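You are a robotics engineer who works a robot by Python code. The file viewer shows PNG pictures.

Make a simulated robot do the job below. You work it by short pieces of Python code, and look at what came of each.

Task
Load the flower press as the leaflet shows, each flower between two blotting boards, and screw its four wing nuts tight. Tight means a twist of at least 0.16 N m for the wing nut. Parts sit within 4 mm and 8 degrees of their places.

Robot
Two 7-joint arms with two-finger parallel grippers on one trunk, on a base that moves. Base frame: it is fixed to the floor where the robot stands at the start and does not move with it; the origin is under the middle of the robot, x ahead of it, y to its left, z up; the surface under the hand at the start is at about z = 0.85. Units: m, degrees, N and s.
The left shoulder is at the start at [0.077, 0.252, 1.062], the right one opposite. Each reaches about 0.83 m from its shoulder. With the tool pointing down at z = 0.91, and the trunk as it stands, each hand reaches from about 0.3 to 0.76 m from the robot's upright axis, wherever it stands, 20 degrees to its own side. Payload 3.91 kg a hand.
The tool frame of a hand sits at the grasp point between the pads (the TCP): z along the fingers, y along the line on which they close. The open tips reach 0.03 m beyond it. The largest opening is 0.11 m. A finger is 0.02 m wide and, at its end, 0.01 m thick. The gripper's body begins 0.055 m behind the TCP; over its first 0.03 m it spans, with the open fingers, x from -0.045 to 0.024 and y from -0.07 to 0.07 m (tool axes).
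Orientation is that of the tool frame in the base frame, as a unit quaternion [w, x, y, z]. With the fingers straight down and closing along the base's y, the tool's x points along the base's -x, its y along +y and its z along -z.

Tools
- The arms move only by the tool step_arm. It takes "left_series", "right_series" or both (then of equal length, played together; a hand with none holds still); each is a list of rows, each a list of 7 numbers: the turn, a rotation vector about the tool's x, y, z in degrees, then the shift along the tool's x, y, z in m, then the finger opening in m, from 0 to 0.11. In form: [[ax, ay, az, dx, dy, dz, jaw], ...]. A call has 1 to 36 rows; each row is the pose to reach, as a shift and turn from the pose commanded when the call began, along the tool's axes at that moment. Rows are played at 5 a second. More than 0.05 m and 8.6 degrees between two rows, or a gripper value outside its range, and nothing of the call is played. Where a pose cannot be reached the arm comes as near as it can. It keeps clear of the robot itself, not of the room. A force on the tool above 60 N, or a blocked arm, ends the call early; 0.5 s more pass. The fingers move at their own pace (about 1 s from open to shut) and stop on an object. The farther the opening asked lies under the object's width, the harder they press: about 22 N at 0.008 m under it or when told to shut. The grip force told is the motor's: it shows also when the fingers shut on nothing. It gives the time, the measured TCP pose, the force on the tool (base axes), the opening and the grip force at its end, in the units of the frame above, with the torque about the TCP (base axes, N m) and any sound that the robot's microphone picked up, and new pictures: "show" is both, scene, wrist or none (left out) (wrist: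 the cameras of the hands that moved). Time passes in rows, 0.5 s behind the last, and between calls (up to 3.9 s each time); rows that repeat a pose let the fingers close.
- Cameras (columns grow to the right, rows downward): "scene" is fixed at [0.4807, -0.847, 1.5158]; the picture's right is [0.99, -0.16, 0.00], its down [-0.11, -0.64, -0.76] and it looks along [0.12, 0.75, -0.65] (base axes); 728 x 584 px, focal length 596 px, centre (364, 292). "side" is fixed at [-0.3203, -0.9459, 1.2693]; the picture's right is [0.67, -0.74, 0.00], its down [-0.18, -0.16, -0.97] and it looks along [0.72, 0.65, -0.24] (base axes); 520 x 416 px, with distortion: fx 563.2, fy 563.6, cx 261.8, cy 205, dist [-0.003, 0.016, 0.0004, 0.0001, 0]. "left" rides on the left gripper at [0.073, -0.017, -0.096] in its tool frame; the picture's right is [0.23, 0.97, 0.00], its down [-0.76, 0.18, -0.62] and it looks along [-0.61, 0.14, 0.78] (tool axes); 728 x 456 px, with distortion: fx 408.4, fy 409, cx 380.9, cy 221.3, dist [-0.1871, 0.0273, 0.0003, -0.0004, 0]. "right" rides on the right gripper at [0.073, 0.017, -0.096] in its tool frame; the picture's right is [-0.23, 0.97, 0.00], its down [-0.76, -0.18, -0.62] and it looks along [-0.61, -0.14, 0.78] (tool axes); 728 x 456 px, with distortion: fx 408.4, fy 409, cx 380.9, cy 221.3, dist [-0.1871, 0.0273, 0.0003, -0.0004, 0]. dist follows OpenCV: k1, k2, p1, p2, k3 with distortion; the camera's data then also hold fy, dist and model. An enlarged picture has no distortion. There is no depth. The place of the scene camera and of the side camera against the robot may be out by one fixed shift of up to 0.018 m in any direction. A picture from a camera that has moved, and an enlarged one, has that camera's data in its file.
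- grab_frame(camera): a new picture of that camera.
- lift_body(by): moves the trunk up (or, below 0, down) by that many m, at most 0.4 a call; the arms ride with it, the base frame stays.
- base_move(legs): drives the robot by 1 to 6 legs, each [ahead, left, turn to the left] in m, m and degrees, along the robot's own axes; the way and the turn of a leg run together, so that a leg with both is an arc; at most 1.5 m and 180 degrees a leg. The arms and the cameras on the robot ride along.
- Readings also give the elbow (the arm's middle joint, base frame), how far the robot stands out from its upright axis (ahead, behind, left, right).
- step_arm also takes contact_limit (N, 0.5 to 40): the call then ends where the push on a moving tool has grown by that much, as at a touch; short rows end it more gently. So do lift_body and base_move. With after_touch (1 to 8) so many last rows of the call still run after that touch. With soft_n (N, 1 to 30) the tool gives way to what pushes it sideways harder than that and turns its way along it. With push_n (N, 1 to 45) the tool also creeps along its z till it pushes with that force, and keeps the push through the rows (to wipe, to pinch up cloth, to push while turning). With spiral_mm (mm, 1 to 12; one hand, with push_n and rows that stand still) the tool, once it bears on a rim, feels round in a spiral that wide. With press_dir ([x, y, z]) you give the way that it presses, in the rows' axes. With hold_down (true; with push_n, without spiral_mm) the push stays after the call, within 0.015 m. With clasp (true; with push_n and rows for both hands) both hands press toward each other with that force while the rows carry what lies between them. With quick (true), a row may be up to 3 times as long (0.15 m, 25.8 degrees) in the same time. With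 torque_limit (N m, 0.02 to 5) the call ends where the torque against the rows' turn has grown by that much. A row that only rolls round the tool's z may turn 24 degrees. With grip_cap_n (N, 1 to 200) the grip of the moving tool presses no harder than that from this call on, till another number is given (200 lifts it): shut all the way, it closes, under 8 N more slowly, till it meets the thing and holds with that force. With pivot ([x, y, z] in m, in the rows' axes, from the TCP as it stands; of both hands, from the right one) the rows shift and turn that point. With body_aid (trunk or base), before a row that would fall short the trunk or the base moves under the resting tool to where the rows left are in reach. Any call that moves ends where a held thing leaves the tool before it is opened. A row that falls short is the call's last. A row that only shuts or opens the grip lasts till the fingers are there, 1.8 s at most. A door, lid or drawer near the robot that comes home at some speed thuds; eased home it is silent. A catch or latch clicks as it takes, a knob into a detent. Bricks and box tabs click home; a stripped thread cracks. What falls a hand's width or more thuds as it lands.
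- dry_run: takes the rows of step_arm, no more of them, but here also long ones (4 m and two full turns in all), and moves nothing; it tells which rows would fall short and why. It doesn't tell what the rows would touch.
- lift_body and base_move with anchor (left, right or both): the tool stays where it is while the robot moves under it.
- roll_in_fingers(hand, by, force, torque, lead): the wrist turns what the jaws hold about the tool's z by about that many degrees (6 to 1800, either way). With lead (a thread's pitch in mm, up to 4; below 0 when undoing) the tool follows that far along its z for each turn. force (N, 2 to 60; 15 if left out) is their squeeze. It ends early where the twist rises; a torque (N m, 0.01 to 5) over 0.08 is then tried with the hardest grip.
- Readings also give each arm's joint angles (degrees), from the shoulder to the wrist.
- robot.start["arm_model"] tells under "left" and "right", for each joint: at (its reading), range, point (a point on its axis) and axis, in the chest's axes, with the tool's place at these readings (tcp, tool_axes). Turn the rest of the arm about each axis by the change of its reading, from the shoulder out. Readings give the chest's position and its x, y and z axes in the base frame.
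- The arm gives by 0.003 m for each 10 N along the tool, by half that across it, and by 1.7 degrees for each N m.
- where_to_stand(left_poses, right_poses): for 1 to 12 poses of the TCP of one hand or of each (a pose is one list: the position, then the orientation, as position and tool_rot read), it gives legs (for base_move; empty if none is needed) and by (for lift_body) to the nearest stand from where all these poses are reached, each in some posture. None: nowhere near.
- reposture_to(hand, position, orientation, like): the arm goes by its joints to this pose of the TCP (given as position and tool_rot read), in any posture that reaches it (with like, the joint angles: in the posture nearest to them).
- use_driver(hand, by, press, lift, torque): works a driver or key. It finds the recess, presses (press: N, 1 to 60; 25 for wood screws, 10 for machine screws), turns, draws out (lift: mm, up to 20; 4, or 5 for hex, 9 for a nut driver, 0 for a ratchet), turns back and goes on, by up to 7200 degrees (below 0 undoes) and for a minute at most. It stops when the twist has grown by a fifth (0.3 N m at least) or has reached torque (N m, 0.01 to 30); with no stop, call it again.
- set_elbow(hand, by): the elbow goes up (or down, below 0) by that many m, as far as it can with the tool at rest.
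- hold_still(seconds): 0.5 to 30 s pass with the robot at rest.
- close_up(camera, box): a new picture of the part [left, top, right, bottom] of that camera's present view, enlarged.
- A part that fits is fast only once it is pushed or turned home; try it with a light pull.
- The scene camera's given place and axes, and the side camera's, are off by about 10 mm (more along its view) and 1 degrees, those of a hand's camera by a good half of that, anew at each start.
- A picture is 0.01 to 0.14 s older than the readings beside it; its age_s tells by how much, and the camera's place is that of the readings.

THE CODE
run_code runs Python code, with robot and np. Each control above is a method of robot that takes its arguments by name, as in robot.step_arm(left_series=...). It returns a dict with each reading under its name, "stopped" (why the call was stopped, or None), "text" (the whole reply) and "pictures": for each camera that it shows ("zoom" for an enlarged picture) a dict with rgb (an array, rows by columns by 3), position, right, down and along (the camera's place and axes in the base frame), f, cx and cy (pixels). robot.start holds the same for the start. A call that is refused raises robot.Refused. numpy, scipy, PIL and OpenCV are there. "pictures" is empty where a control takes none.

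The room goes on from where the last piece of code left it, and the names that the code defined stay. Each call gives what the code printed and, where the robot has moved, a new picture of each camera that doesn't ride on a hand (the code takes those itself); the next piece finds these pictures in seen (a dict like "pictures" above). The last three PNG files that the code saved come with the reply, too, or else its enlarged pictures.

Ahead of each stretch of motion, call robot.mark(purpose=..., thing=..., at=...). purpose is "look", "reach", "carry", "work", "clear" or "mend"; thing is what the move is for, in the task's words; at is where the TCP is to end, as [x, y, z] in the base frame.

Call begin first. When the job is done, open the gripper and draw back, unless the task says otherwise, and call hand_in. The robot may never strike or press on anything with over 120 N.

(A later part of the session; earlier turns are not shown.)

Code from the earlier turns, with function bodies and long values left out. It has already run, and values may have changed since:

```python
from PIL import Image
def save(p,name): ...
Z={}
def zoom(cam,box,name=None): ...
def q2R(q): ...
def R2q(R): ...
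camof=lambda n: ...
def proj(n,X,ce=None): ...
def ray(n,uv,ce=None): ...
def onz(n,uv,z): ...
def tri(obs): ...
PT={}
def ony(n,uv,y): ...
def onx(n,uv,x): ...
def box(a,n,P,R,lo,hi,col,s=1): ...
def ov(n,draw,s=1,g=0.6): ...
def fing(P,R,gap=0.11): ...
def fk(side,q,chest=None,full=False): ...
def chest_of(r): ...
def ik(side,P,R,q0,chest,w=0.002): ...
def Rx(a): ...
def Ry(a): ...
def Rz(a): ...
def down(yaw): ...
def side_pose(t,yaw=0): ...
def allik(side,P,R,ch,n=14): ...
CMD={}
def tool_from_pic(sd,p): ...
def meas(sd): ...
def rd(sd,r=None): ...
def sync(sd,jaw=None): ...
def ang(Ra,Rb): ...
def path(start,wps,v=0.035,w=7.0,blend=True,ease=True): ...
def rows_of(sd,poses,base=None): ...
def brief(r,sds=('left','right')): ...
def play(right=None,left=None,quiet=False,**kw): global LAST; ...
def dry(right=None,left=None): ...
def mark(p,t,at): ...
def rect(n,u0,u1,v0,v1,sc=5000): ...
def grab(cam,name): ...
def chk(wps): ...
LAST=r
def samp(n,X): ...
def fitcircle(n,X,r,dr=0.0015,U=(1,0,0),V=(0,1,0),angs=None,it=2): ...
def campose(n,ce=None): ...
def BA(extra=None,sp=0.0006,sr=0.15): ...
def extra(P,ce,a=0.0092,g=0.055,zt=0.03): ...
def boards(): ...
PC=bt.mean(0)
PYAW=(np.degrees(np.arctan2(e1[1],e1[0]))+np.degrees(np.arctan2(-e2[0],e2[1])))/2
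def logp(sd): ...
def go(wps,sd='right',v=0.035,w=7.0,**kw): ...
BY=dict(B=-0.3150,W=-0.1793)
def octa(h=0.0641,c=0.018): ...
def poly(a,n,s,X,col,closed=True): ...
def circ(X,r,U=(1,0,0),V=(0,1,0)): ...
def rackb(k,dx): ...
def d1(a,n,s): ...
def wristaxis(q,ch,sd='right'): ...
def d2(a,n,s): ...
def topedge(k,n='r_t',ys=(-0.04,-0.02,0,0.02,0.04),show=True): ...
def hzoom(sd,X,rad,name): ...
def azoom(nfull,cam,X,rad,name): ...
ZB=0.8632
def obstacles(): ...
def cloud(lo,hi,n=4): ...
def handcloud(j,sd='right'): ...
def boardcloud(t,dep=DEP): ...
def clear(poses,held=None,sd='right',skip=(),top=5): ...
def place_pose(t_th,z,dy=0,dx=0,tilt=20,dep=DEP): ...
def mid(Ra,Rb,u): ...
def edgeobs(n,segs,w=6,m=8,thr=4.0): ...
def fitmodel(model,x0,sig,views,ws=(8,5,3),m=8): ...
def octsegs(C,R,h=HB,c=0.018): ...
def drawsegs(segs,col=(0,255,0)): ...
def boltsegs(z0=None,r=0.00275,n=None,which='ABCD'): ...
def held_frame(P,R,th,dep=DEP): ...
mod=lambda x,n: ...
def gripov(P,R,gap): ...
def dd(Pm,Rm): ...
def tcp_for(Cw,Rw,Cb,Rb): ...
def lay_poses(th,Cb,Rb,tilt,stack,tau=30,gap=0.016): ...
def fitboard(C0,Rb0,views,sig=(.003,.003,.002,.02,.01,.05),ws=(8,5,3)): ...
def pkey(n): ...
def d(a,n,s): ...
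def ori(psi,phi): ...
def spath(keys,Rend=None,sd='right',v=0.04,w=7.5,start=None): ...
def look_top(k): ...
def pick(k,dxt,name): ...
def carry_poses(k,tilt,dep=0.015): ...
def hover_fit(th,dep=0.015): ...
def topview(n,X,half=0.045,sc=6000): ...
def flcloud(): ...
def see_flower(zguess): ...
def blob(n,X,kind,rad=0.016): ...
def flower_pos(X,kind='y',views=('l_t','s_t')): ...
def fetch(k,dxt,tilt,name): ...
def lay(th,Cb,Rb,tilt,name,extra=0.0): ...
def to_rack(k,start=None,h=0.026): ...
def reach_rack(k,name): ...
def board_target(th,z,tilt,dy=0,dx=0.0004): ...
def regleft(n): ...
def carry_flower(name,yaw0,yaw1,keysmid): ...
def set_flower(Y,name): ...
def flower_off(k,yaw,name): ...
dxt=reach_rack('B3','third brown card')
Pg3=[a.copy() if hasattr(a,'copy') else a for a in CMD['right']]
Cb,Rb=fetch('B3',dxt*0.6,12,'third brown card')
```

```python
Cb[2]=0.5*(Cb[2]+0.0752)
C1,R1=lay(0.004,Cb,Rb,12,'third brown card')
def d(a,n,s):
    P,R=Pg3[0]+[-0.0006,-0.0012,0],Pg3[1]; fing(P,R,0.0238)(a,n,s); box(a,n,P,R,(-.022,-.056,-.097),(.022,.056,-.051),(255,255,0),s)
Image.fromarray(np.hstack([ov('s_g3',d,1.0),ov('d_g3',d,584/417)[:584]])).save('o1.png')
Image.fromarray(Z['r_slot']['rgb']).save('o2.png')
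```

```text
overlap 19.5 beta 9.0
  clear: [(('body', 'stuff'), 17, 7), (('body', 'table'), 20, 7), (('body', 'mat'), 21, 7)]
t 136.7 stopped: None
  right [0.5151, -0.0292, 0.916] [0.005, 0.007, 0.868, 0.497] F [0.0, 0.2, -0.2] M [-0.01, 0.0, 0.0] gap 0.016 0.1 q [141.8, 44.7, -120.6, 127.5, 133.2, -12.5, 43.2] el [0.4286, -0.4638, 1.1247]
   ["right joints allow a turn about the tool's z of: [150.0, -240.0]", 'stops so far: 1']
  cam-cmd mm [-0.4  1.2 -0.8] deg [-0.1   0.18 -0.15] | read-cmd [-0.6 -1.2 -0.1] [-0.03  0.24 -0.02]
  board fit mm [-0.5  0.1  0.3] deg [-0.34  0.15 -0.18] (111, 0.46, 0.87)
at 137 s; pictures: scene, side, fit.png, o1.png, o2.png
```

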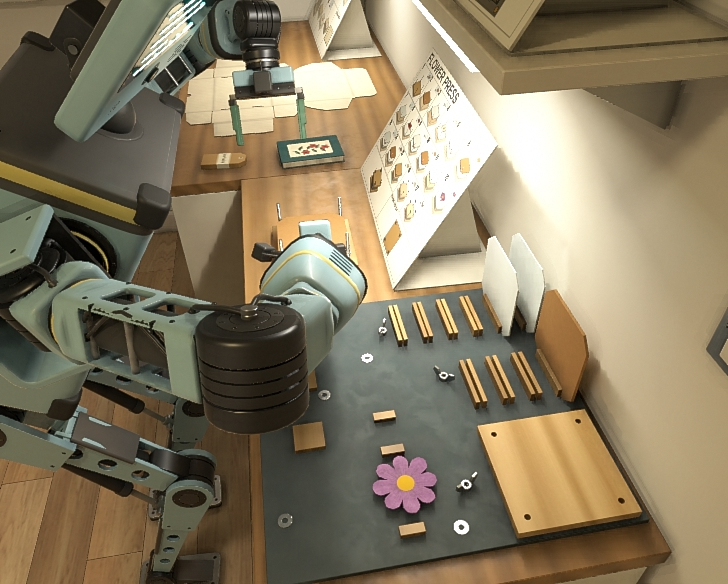

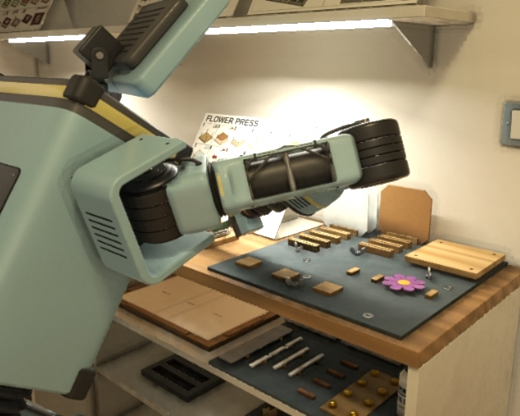

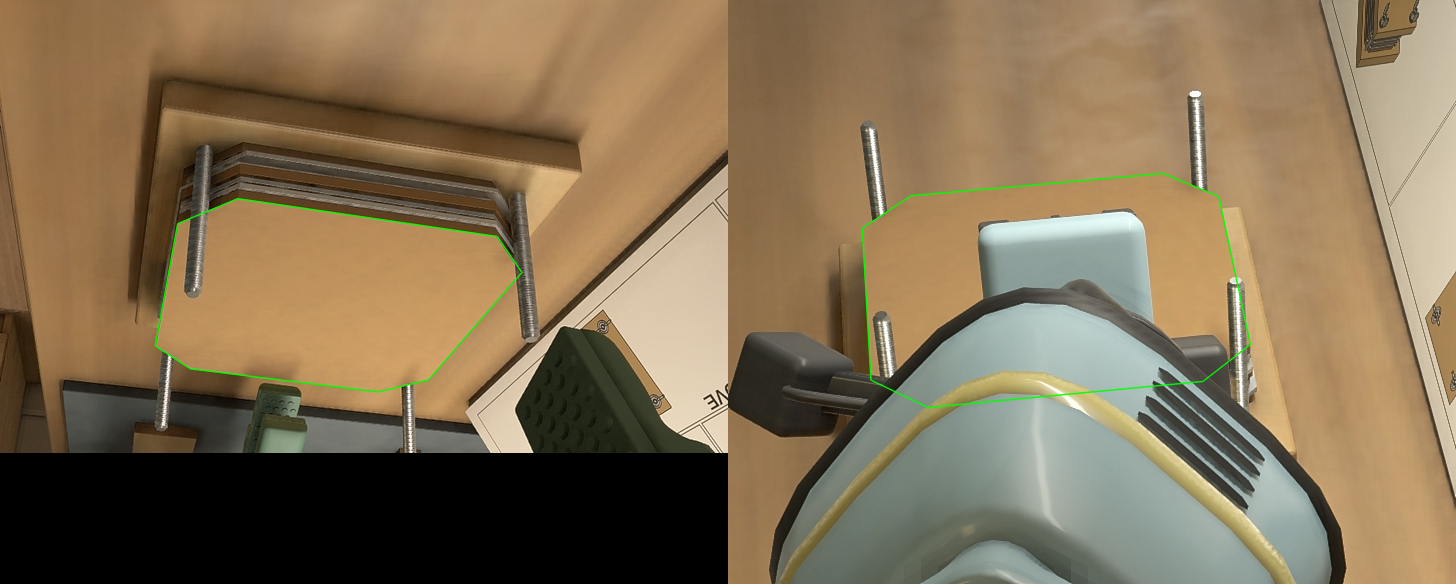

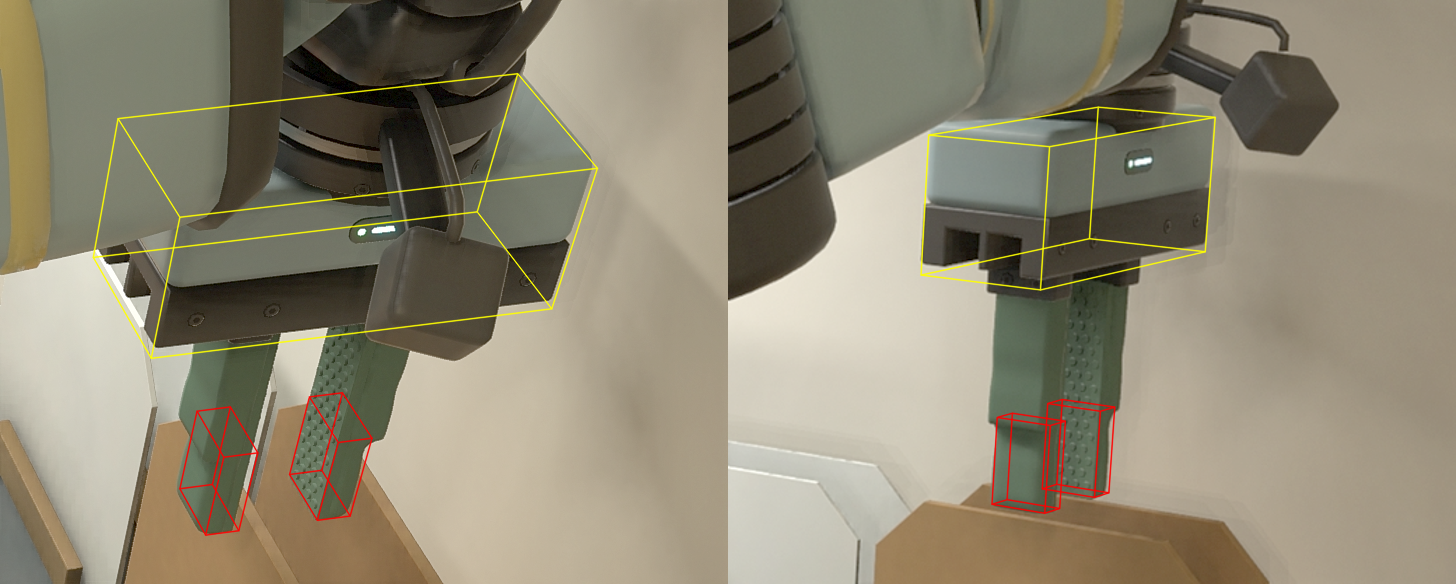

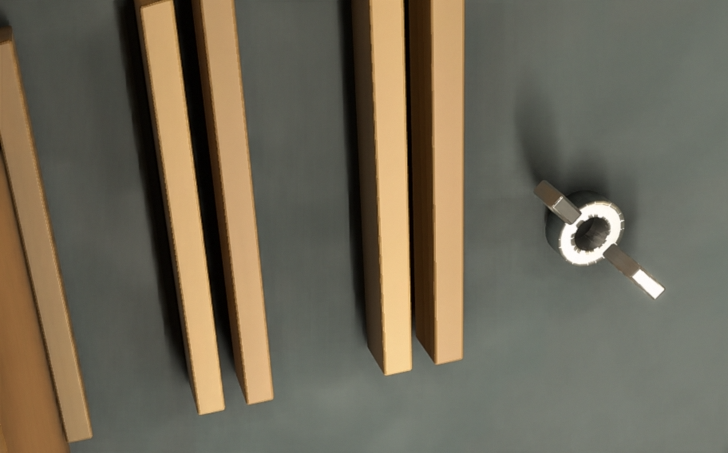

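```python
STACK=ZB+0.024
a=[onz('r_slot',uv,0.8735) for uv in [(385,374),(411,371),(437,363),(463,360),(199,414),(225,410),(248,404),(273,400)]]; print(np.round(np.array(a)*1e3,1))
dxt=reach_rack('W5','fifth blotting board')
zoom('right',[420,0,580,200],'r_slotw')
```

```text
[[ 716.6 -275.5  873.5]
 [ 711.2 -275.   873.5]
 [ 705.8 -275.5  873.5]
 [ 700.4 -275.   873.5]
 [ 756.5 -275.2  873.5]
 [ 750.9 -274.9  873.5]
 [ 745.8 -275.1  873.5]
 [ 740.5 -274.9  873.5]]
  clear: [(('fing', 'W5'), 10, 16), (('fing', 'W6'), 14, 17), (('body', 'wall'), 16, 17), (('wrist', 'wall'), 29, 17), (('fing', 'boltA'), 44, 0)]
every row is in reach
t 140.9 stopped: None
  right [0.7869, -0.1792, 1.0232] [0.002, 0.708, -0.706, 0.0] F [0.4, 0.1, -0.4] M [0.01, 0.0, 0.0] gap 0.0229 0.1 q [140.8, 9.3, -102.6, 33.8, 107.8, -99.8, -66.1] el [0.5042, -0.2771, 1.1514]
   ["right joints allow a turn about the tool's z of: [240.0, -100.0]", 'stops so far: 1']
  cam-cmd mm [-0.3 -0.6 -0.1] deg [-0.18  0.17 -0.03] | read-cmd [-0.2  0.1 -0.1] [-0.16  0.16 -0.14]
  edge [3.6 3.5 3.3 3.1 3. ] board minus tool axis 1.0
at 141 s; pictures: scene, side, r_t.png, r_slotw.png
```

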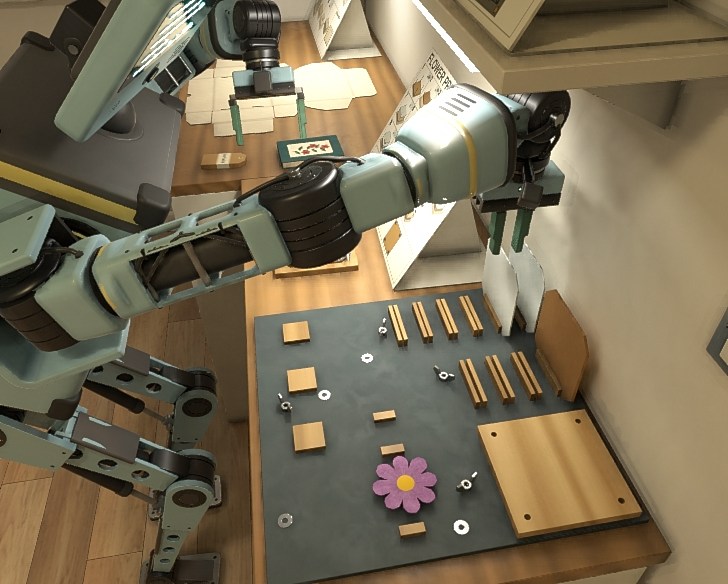

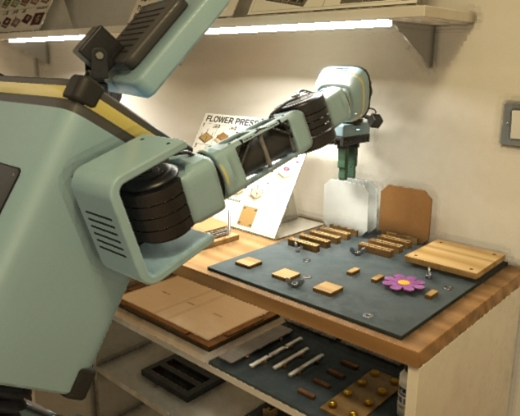

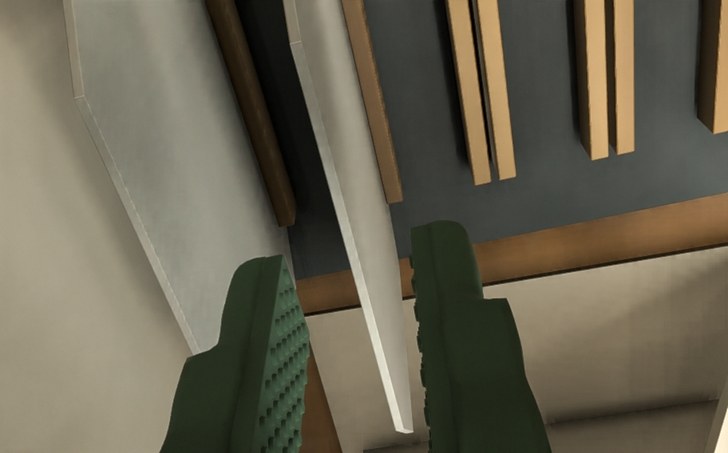

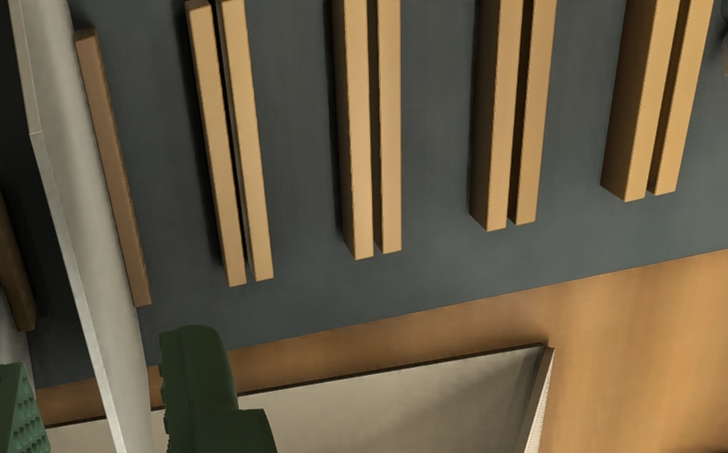

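```python
a=[onz('r_slotw',uv,0.8735) for uv in [(229,287),(246,285),(256,281),(273,278),(355,260),(373,257),(383,254),(401,251),(487,231),(506,228),(516,224),(535,221)]]; print(np.round(np.array(a)*1e3,1)[:,0])
print('W6 top',topedge('W6',ys=(-0.04,-0.02,0))*1e3)
Cb,Rb=fetch('W5',dxt*0.3,12,'fifth blotting board')
```

```text
[754.8 749.4 746.1 740.7 714.9 709.4 706.3 700.8 675.  669.3 666.4 660.9]
W6 top [3.4 3.3 3.2]
t 142.5 stopped: None
  right [0.7872, -0.1786, 0.9961] [0.002, 0.709, -0.705, 0.002] F [1.0, 0.3, 0.6] M [-0.01, -0.08, 0.02] gap 0.001 22.2 q [138.8, 11.4, -102.3, 38.7, 106.7, -97.0, -63.7] el [0.5013, -0.2886, 1.1411]
   ["right joints allow a turn about the tool's z of: [240.0, -110.0]", 'stops so far: 1']
  clear: [(('held', 'boltC'), 10, 20), (('held', 'boltD'), 10, 20), (('held', 'railsW'), 10, 0), (('held', 'stuff'), 18, 2), (('held', 'boltA'), 21, 16), (('held', 'boltB'), 24, 16)]
every row is in reach
t 147.6 stopped: None
  right [0.5141, -0.0116, 0.9618] [0.005, 0.01, 0.777, 0.629] F [-0.1, -0.3, 0.3] M [-0.02, -0.01, 0.02] gap 0.001 22.0 q [116.2, 50.6, -93.5, 127.4, 136.9, -13.8, 33.3] el [0.4164, -0.4903, 1.0263]
   ["right joints allow a turn about the tool's z of: [160.0, -230.0]", 'stops so far: 1']
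  cam-cmd mm [ 0.3 -0.2  0.1] deg [ 0.03  0.28 -0.09] | read-cmd [-1.6  0.2  0.8] [-0.02  0.28 -0.18]
  board fit mm [-0.4 -1.   0.1] deg [ 0.6   0.36 -0.31] (122, 0.27, 0.98)
[0.0004 0.0009 0.0739]
at 148 s; pictures: scene, side, s_h1.png, l_h1.png, fit.png
```

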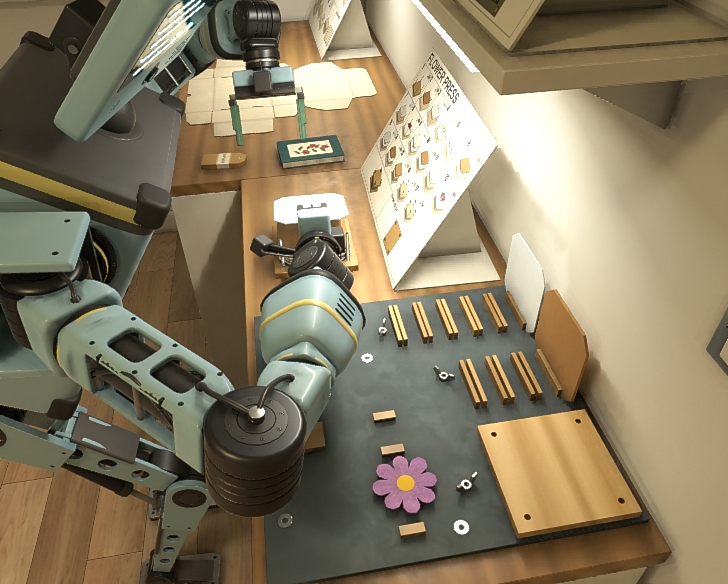

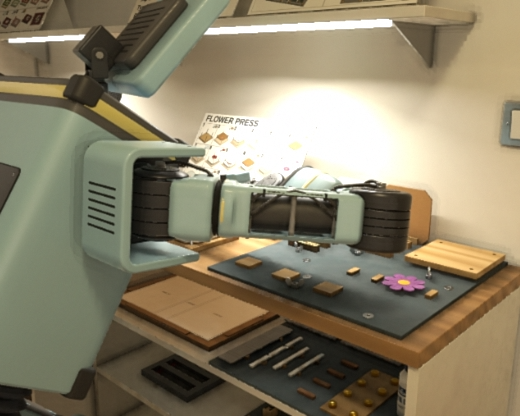

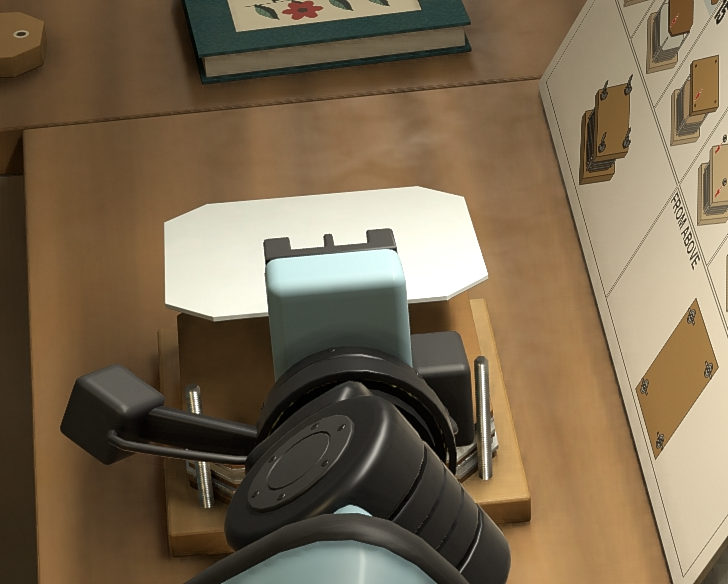

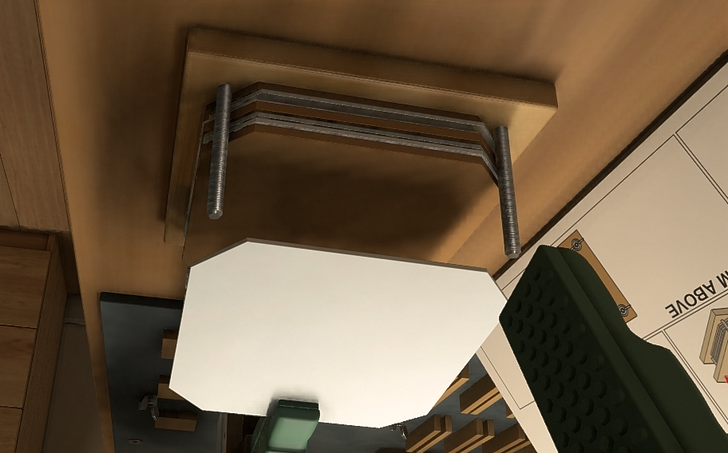

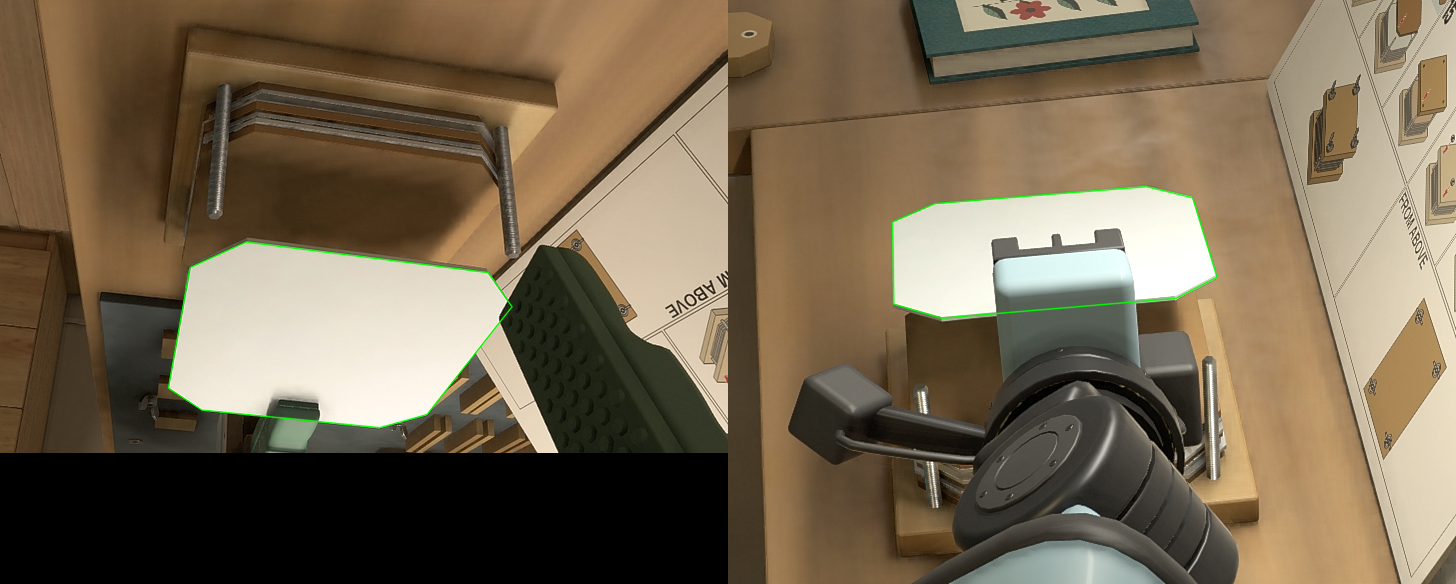

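```python
Cb[2]=0.5*(Cb[2]+0.0752)
C1,R1=lay(0.002,Cb,Rb,12,'fifth blotting board')
ok=np.abs(C1[:2]-PC[:2]).max()<0.002 and abs(C1[2]-STACK-0.0027)<0.0012
if ok:
    STACK=ZB+0.026
    F=PT['purple']; Gf=np.array([F[0]+0.002,F[1],0.8632+0.03]); H=Gf+[0,0,0.02]; P=CMD['right'][0]
    ps=spath([(P,PYAW,60,0),(P+[0,-0.035,0.03],5,48,0.03),((0.535,-0.26,0.96),50,18,0.07),(H+[-0.005,0.02,0.015],86,2,0.094),(H,90,0,0.094)]); clear(ps,top=5); r=dry(right=ps)
    if 'every row' in r['text']:
        mark('reach','purple flower',Gf); play(right=ps); logp('right')
        hzoom('right',F,0.055,'r_t'); X,r_,e=fitcircle('r_t',F,0.0108,dr=0.003); Pm,Rm=meas('right'); print(X,r_,'in tool',Rm.T@(X-Pm))
```

```text
overlap 19.3 beta 8.9
  clear: [(('body', 'stuff'), 19, 6), (('body', 'table'), 23, 6), (('body', 'mat'), 24, 6)]
t 151.1 stopped: None
  right [0.5157, -0.0275, 0.9193] [0.003, 0.003, 0.867, 0.498] F [-0.3, 0.0, -0.1] M [0.01, -0.01, 0.01] gap 0.0156 0.1 q [141.0, 44.9, -119.0, 127.1, 132.2, -13.9, 44.2] el [0.4281, -0.4684, 1.1233]
   ["right joints allow a turn about the tool's z of: [150.0, -240.0]", 'stops so far: 1']
  cam-cmd mm [-0.6 -0.4  0.5] deg [0.21 0.08 0.11] | read-cmd [-0.8  0.2 -0.8] [0.34 0.12 0.2 ]
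  board fit mm [0.4 1.  0.8] deg [-0.36 -0.33 -0.33] (117, 0.23, 0.9)
  clear: [(('fing', 'stuff'), 9, 15), (('fing', 'mat'), 26, 15), (('fing', 'table'), 32, 15), (('body', 'stuff'), 44, 0), (('fing', 'boltB'), 45, 0)]
every row is in reach
t 155.5 stopped: None
  right [0.5793, -0.4563, 0.9138] [0.003, 0.708, -0.706, -0.001] F [-1.2, 0.5, 0.3] M [0.01, 0.01, 0.03] gap 0.0941 0.0 q [144.4, 74.7, -108.6, 102.0, 96.1, -91.7, -63.7] el [0.2913, -0.5637, 1.0923]
   ["right joints allow a turn about the tool's z of: [230.0, -100.0]", 'stops so far: 1']
  cam-cmd mm [-0.4 -1.3 -0.3] deg [-0.01  0.36  0.24] | read-cmd [-1.4 -1.6  0.6] [-0.16  0.32  0.16]
[ 0.5804 -0.4556  0.8675] 0.010759682667043738 in tool [-0.0003 -0.0004  0.0454]
at 156 s; pictures: scene, side, s_h1.png, fit.png, r_t.png
```

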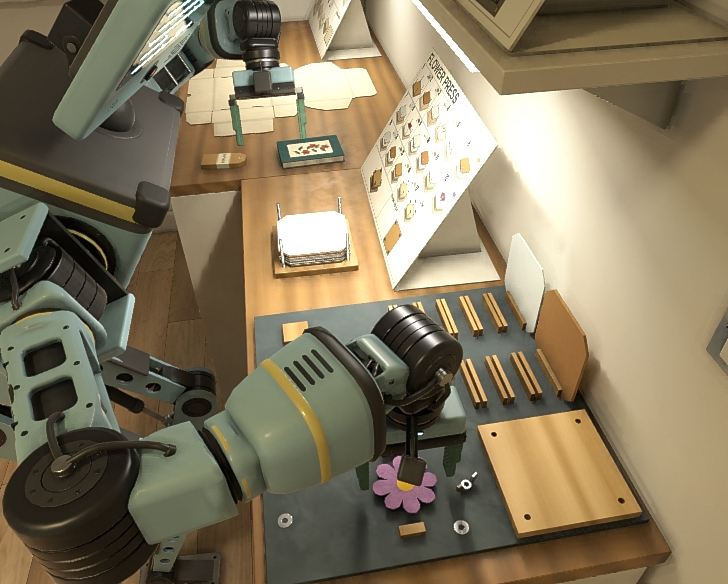

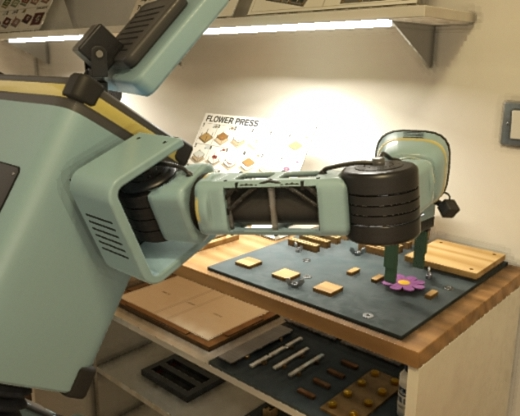

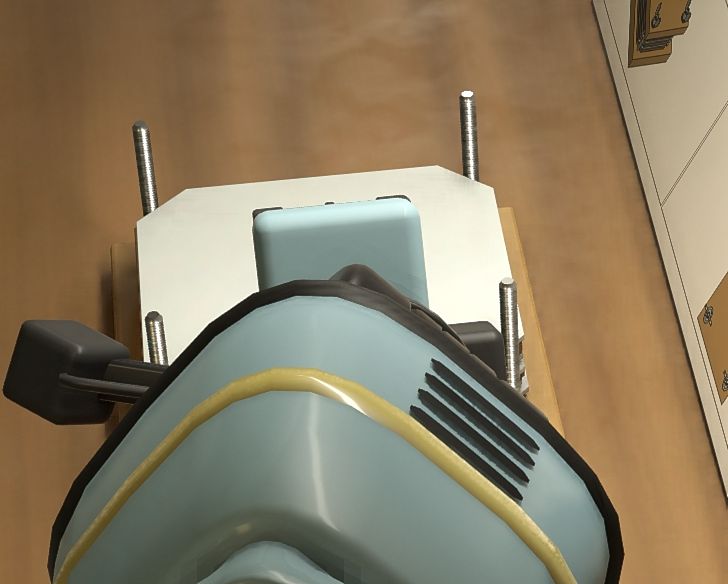

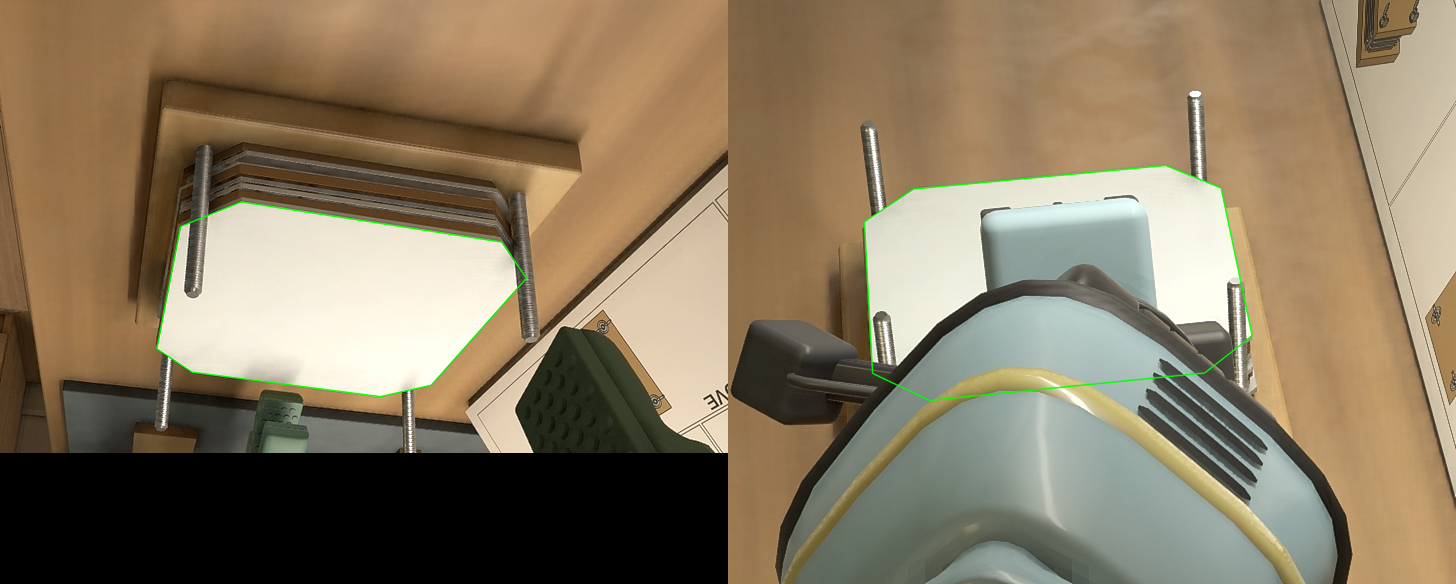

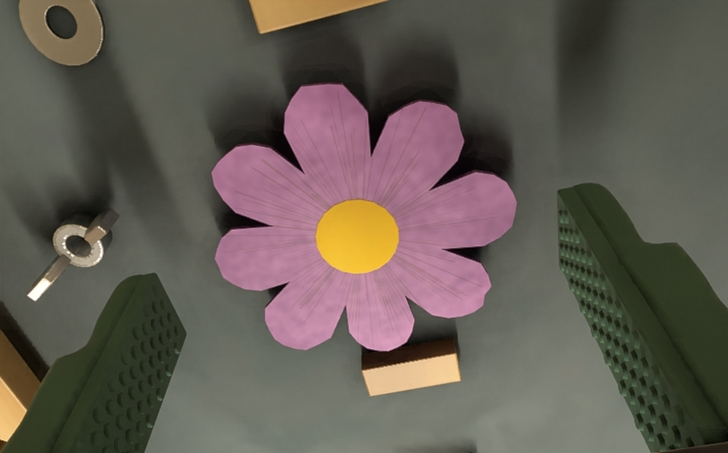

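```python
wt=onz('r_t',(110,215),0.871); print('wing tip',wt,onz('r_t',(33,296),0.873))
hzoom('right',[0.655,-0.47,0.865],0.025,'r_nut3')
Gf=np.array([F[0]+0.002,F[1],0.8632+0.03]); R=down(90)
if wt[0]>0.638 or wt[1]<-0.472:
    mark('reach','purple flower',Gf)
    r=play(right=path(CMD['right'],[(Gf+[0,0,0.008],R,0.086),(Gf,R,0.085)],v=0.012)+[[Gf,R,0.0]]*2,grip_cap_n=5)
    if 0.07<r['right_finger_gap']<0.083:
        carry_flower('purple flower',90,90+PYAW,[((0.545,-0.27,0.965),90,0,0),((0.518,-0.03,0.972),89,0,0)])
        see_flower(STACK+0.016)
        X0=np.array([PC[0],PC[1],STACK+0.0165]); Y=flower_pos(X0,views=('l_t','r_t'))
```

```text
wing tip [ 0.6381 -0.4773  0.871 ] [ 0.6682 -0.4608  0.873 ]
t 157.5 stopped: None
  right [0.5798, -0.4559, 0.892] [0.003, 0.708, -0.706, -0.001] F [0.1, 0.1, 0.3] M [0.0, 0.0, 0.01] gap 0.0774 6.1 q [142.0, 74.8, -109.0, 102.2, 94.9, -89.1, -63.6] el [0.292, -0.5648, 1.0853]
   ["right joints allow a turn about the tool's z of: [230.0, -100.0]", 'stops so far: 1']
21
  clear: [(('held', 'boltB'), 25, 15), (('held', 'boltA'), 26, 15), (('held', 'boltC'), 37, 17), (('held', 'boltD'), 38, 17), (('fing', 'stuff'), 41, 0)]
every row is in reach
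t 162.3 stopped: None
  right [0.5168, 0.0637, 0.93] [-0.003, -0.701, 0.713, 0.0] F [0.5, 0.0, -0.6] M [-0.04, 0.06, 0.0] gap 0.0773 6.0 q [145.2, 2.8, -101.9, 98.0, 111.7, -77.3, 1.3] el [0.4938, -0.2354, 1.1781]
   ["right joints allow a turn about the tool's z of: [190.0, -170.0]", 'stops so far: 1']
  cam-cmd mm [-0.9 -0.9 -0.6] deg [-0.23  0.21  0.23] | read-cmd [-0.3  0.8 -1.2] [-0.24  0.25  0.1 ]
  flower [0.5166 0.0617 0.904 ] off mm [-0.5 -1.2 14.8] {'l_t': [0.0, 0.0], 'r_t': [0.0, -0.0]}
at 162 s; pictures: scene, side, l_t.png, s_t.png, r_t.png
```

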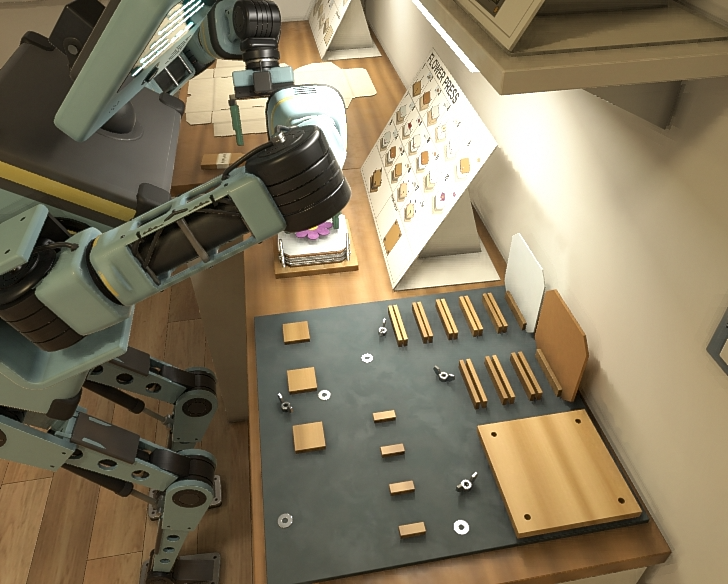

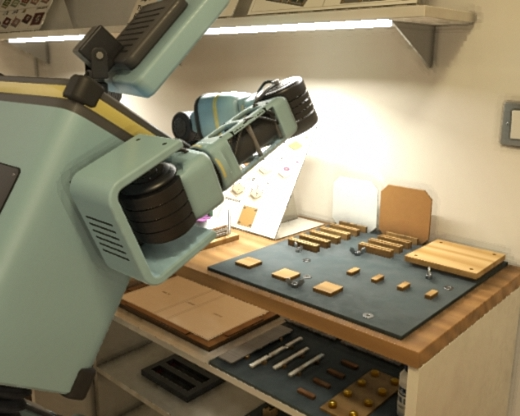

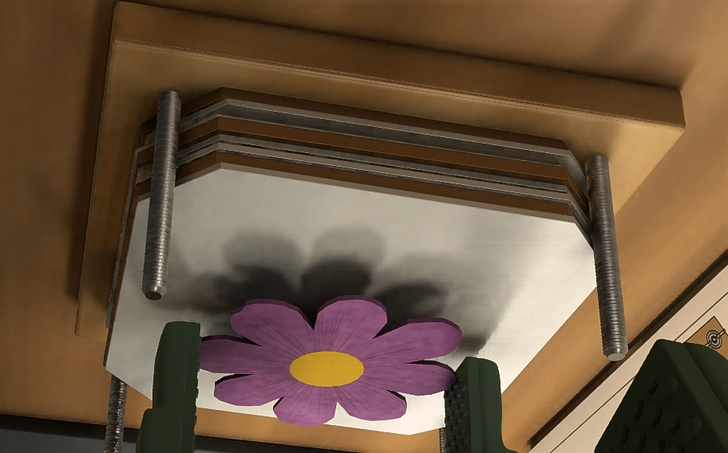

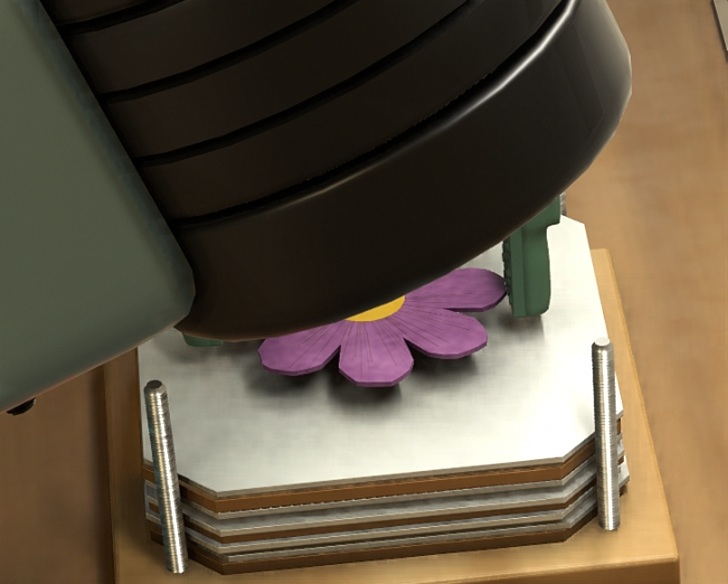

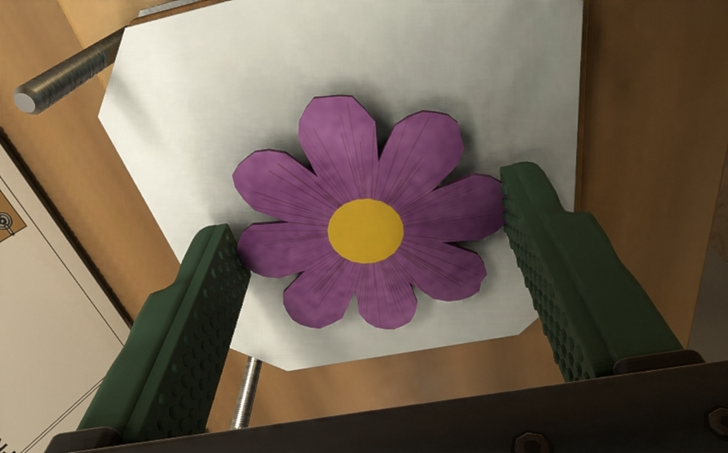

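```python
Y2=Y.copy(); Y2[:2]=PC[:2]+0.7*(Y[:2]-PC[:2]); set_flower(Y2,'purple flower')
THW=16.5; XS=dict(W6=0.8277,B4=0.8283); LG=0.1185; ZBOT=0.858
def RW(th=None): return Ry(-(th or THW))@down(90.3)
def wall_pose(k,h,phi):
    Gp=np.array([XS[k]-LG*np.sin(np.radians(phi)),BY[k[0]],ZBOT+h+LG*np.cos(np.radians(phi))]); R=RW()
    return Gp-R[:,2]*0.0205,R
def handcloud(j,sd='right'):
    g=j/2; sg=1 if sd=='right' else -1
    t=np.linspace(0,2*np.pi,12,endpoint=False)
    return dict(fing=np.vstack([cloud((-.01,g,0),(.01,g+.01,.03),3),cloud((-.01,-g-.01,0),(.01,-g,.03),3),cloud((-.012,g,-.06),(.012,g+.016,0),3),cloud((-.012,-g-.016,-.06),(.012,-g,0),3)]),
      body=np.vstack([cloud((-.024,-.0555,-.1),(.024,.0555,-.054)),cloud((-.045,-.02,-.1),(-.02,.02,-.06),3)]),cam=cloud((.055,.017*sg-.02,-.115),(.092,.017*sg+.02,-.08),3),
      wrist=np.vstack([np.stack([.045*np.cos(t),.045*np.sin(t),np.full(12,z)],1) for z in(-.11,-.14,-.17,-.21)]+[np.array([[0,0,-.235]])]))
Gw,Rw_=wall_pose('W6',0,2); Hw=Gw+[-0.001,0,0.031]; print(Gw)
P,R,_=CMD['right']; g=LAST['right_finger_gap']
ps=[[P,R,g+0.006],[P+[0,0,0.0003],R,g+0.011],[P+[0,0,0.003],R,g+0.011],[P+[0,0,0.012],R,g+0.011]]; U=ps[-1][0]
ps2=spath([(U,90+PYAW,0,0),((U[0]+0.003,U[1]-0.01,0.972),89,0,0.07),((0.57,-0.09,1.012),90,0,0.04),((0.72,-0.175,1.032),90,0,0.024),((0.79,BY['W'],Hw[2]+0.003),90.3,0,0.024),(Hw,90.3,0,0.024)],Rend=Rw_,start=ps[-1],v=0.035)
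ps2=ps2[:-1]+path(ps2[-2],[ps2[-1]],v=0.004,ease=False)
clear(ps2,top=6); r=dry(right=ps+ps2)
if 'every row' in r['text']:
    mark('reach','sixth blotting board',Gw); play(right=ps+ps2,grip_cap_n=200); logp('right')
    zoom('left',[340,70,540,220],'l_t'); X,r_,_=fitcircle('l_t',np.array([PC[0],PC[1],STACK+0.003]),0.0108,dr=0.003); print('purple off',(X-PC)[:2]*1e3,r_)
    grab('right','r_7'); zoom('scene',[460,120,620,320],'s_t')
```

```text
t 163.4 stopped: None
  right [0.5164, 0.0651, 0.9209] [-0.003, -0.701, 0.713, 0.0] F [0.5, -0.3, 0.4] M [0.0, -0.02, 0.0] gap 0.0773 6.2 q [144.4, 2.5, -102.5, 98.2, 110.7, -76.5, 1.7] el [0.493, -0.2362, 1.1725]
   ["right joints allow a turn about the tool's z of: [190.0, -170.0]", 'stops so far: 1']
  cam-cmd mm [ 0.2  0.  -0.6] deg [-0.12  0.27  0.27] | read-cmd [-1.1  1.4 -0.5] [-0.24  0.25  0.1 ]
[ 0.8177 -0.1793  0.9961]
  clear: [(('body', 'wall'), 7, 17), (('fing', 'W6'), 12, 17), (('fing', 'wall'), 15, 17), (('wrist', 'wall'), 33, 17), (('fing', 'boltB'), 39, 1), (('fing', 'boltA'), 41, 1)]
every row is in reach
t 168.8 stopped: None
  right [0.8167, -0.1797, 1.0256] [-0.099, 0.701, -0.699, 0.102] F [-0.8, 0.1, -0.6] M [-0.01, 0.03, -0.04] gap 0.0247 0.0 q [141.9, 16.7, -101.2, 50.0, 98.6, -84.0, -57.6] el [0.4913, -0.3198, 1.1588]
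   ["right joints allow a turn about the tool's z of: [230.0, -110.0]", 'stops so far: 1']
  cam-cmd mm [ 0.9 -0.  -0.9] deg [-0.22  0.09 -0.13] | read-cmd [-0.  -0.4 -1.5] [-0.18  0.16 -0.16]
purple off [-0.6845 -0.1295] 0.010865959912824024
at 169 s; pictures: scene, side, l_t.png, r_7.png, s_t.png
```

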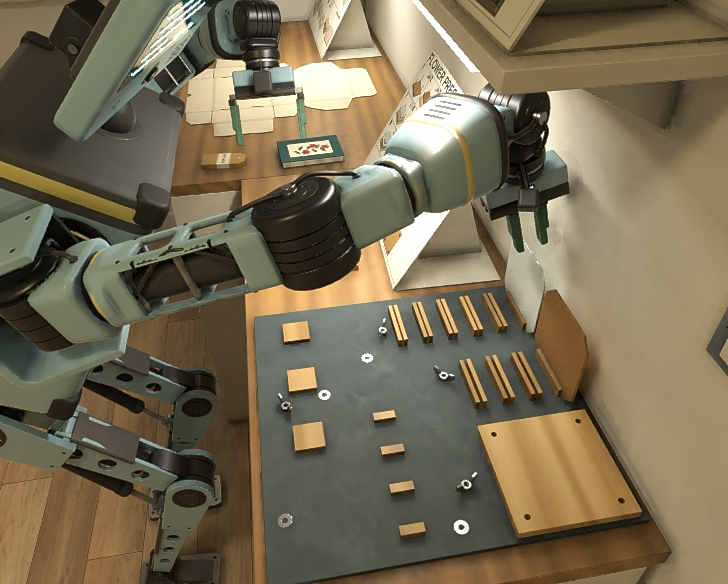

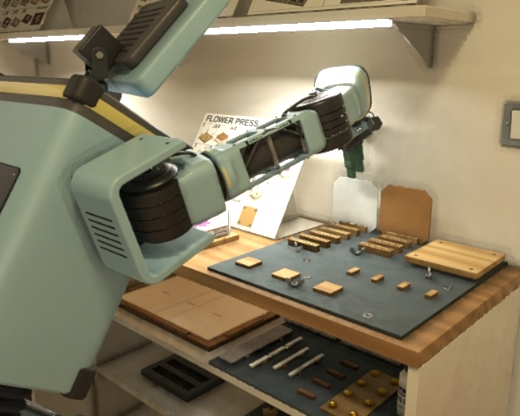

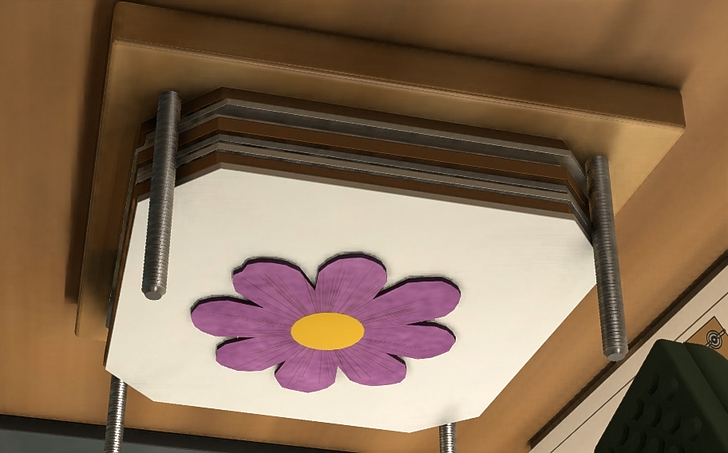

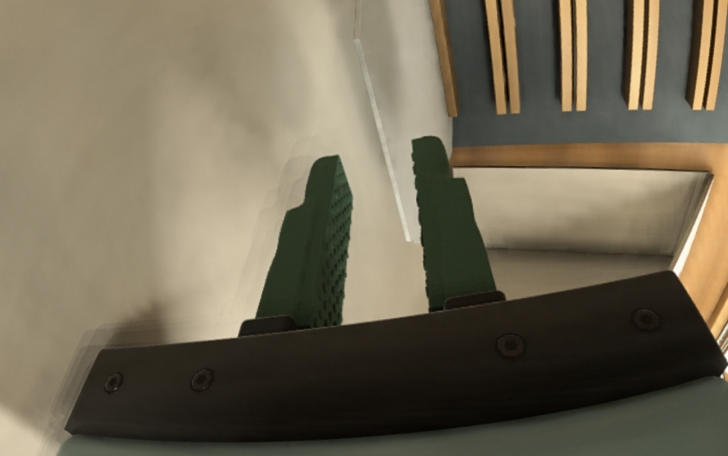

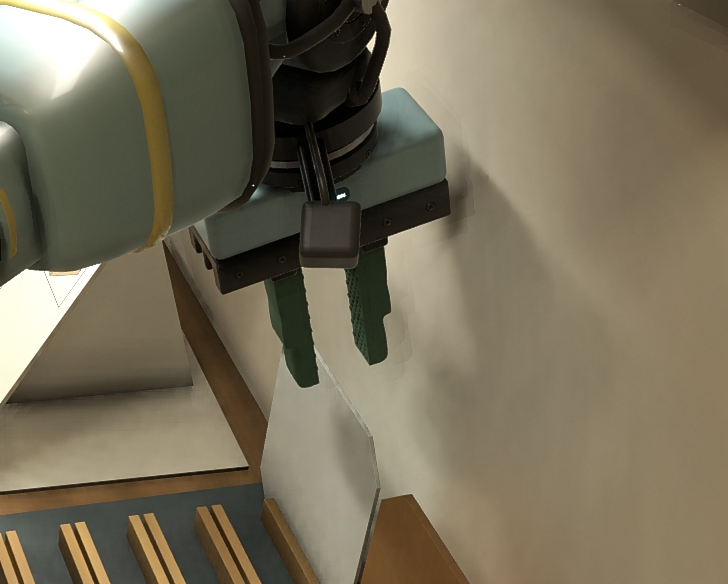

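```python
look_top('W6')
mark('reach','sixth blotting board',Gw)
r=play(right=path(CMD['right'],[(Gw,Rw_,0.02)],v=0.008),contact_limit=4)
if not r['stopped']:
    r=play(right=[[Gw,Rw_,0.0]]*2); logp('right'); grab('right','r_7'); zoom('scene',[480,180,600,350],'s_t')
```

```text
edge [4.2 4.1 4.  3.9 3.8] board minus tool axis -1.0
t 170.8 stopped: None
  right [0.8174, -0.1787, 0.9957] [-0.099, 0.701, -0.699, 0.102] F [-0.3, -0.4, -0.5] M [-0.01, 0.03, -0.02] gap 0.0208 0.1 q [140.2, 17.8, -103.5, 53.3, 98.6, -80.4, -55.7] el [0.4951, -0.3266, 1.1477]
   ["right joints allow a turn about the tool's z of: [230.0, -110.0]", 'stops so far: 1']
t 171.6 stopped: None
  right [0.8159, -0.1788, 0.9959] [-0.094, 0.703, -0.698, 0.097] F [-2.4, 0.1, -0.3] M [0.02, 0.43, 0.0] gap 0.0052 21.8 q [140.2, 17.5, -103.3, 52.5, 99.1, -81.2, -56.2] el [0.4943, -0.3221, 1.1474]
   ["right joints allow a turn about the tool's z of: [230.0, -110.0]", 'stops so far: 1']
  cam-cmd mm [ 0.1  0.1 -0.4] deg [-0.32  0.86 -0.04] | read-cmd [-1.8  0.5 -0.2] [-0.22  0.97  0.08]
at 172 s; pictures: scene, side, r_t.png, r_7.png, s_t.png
```

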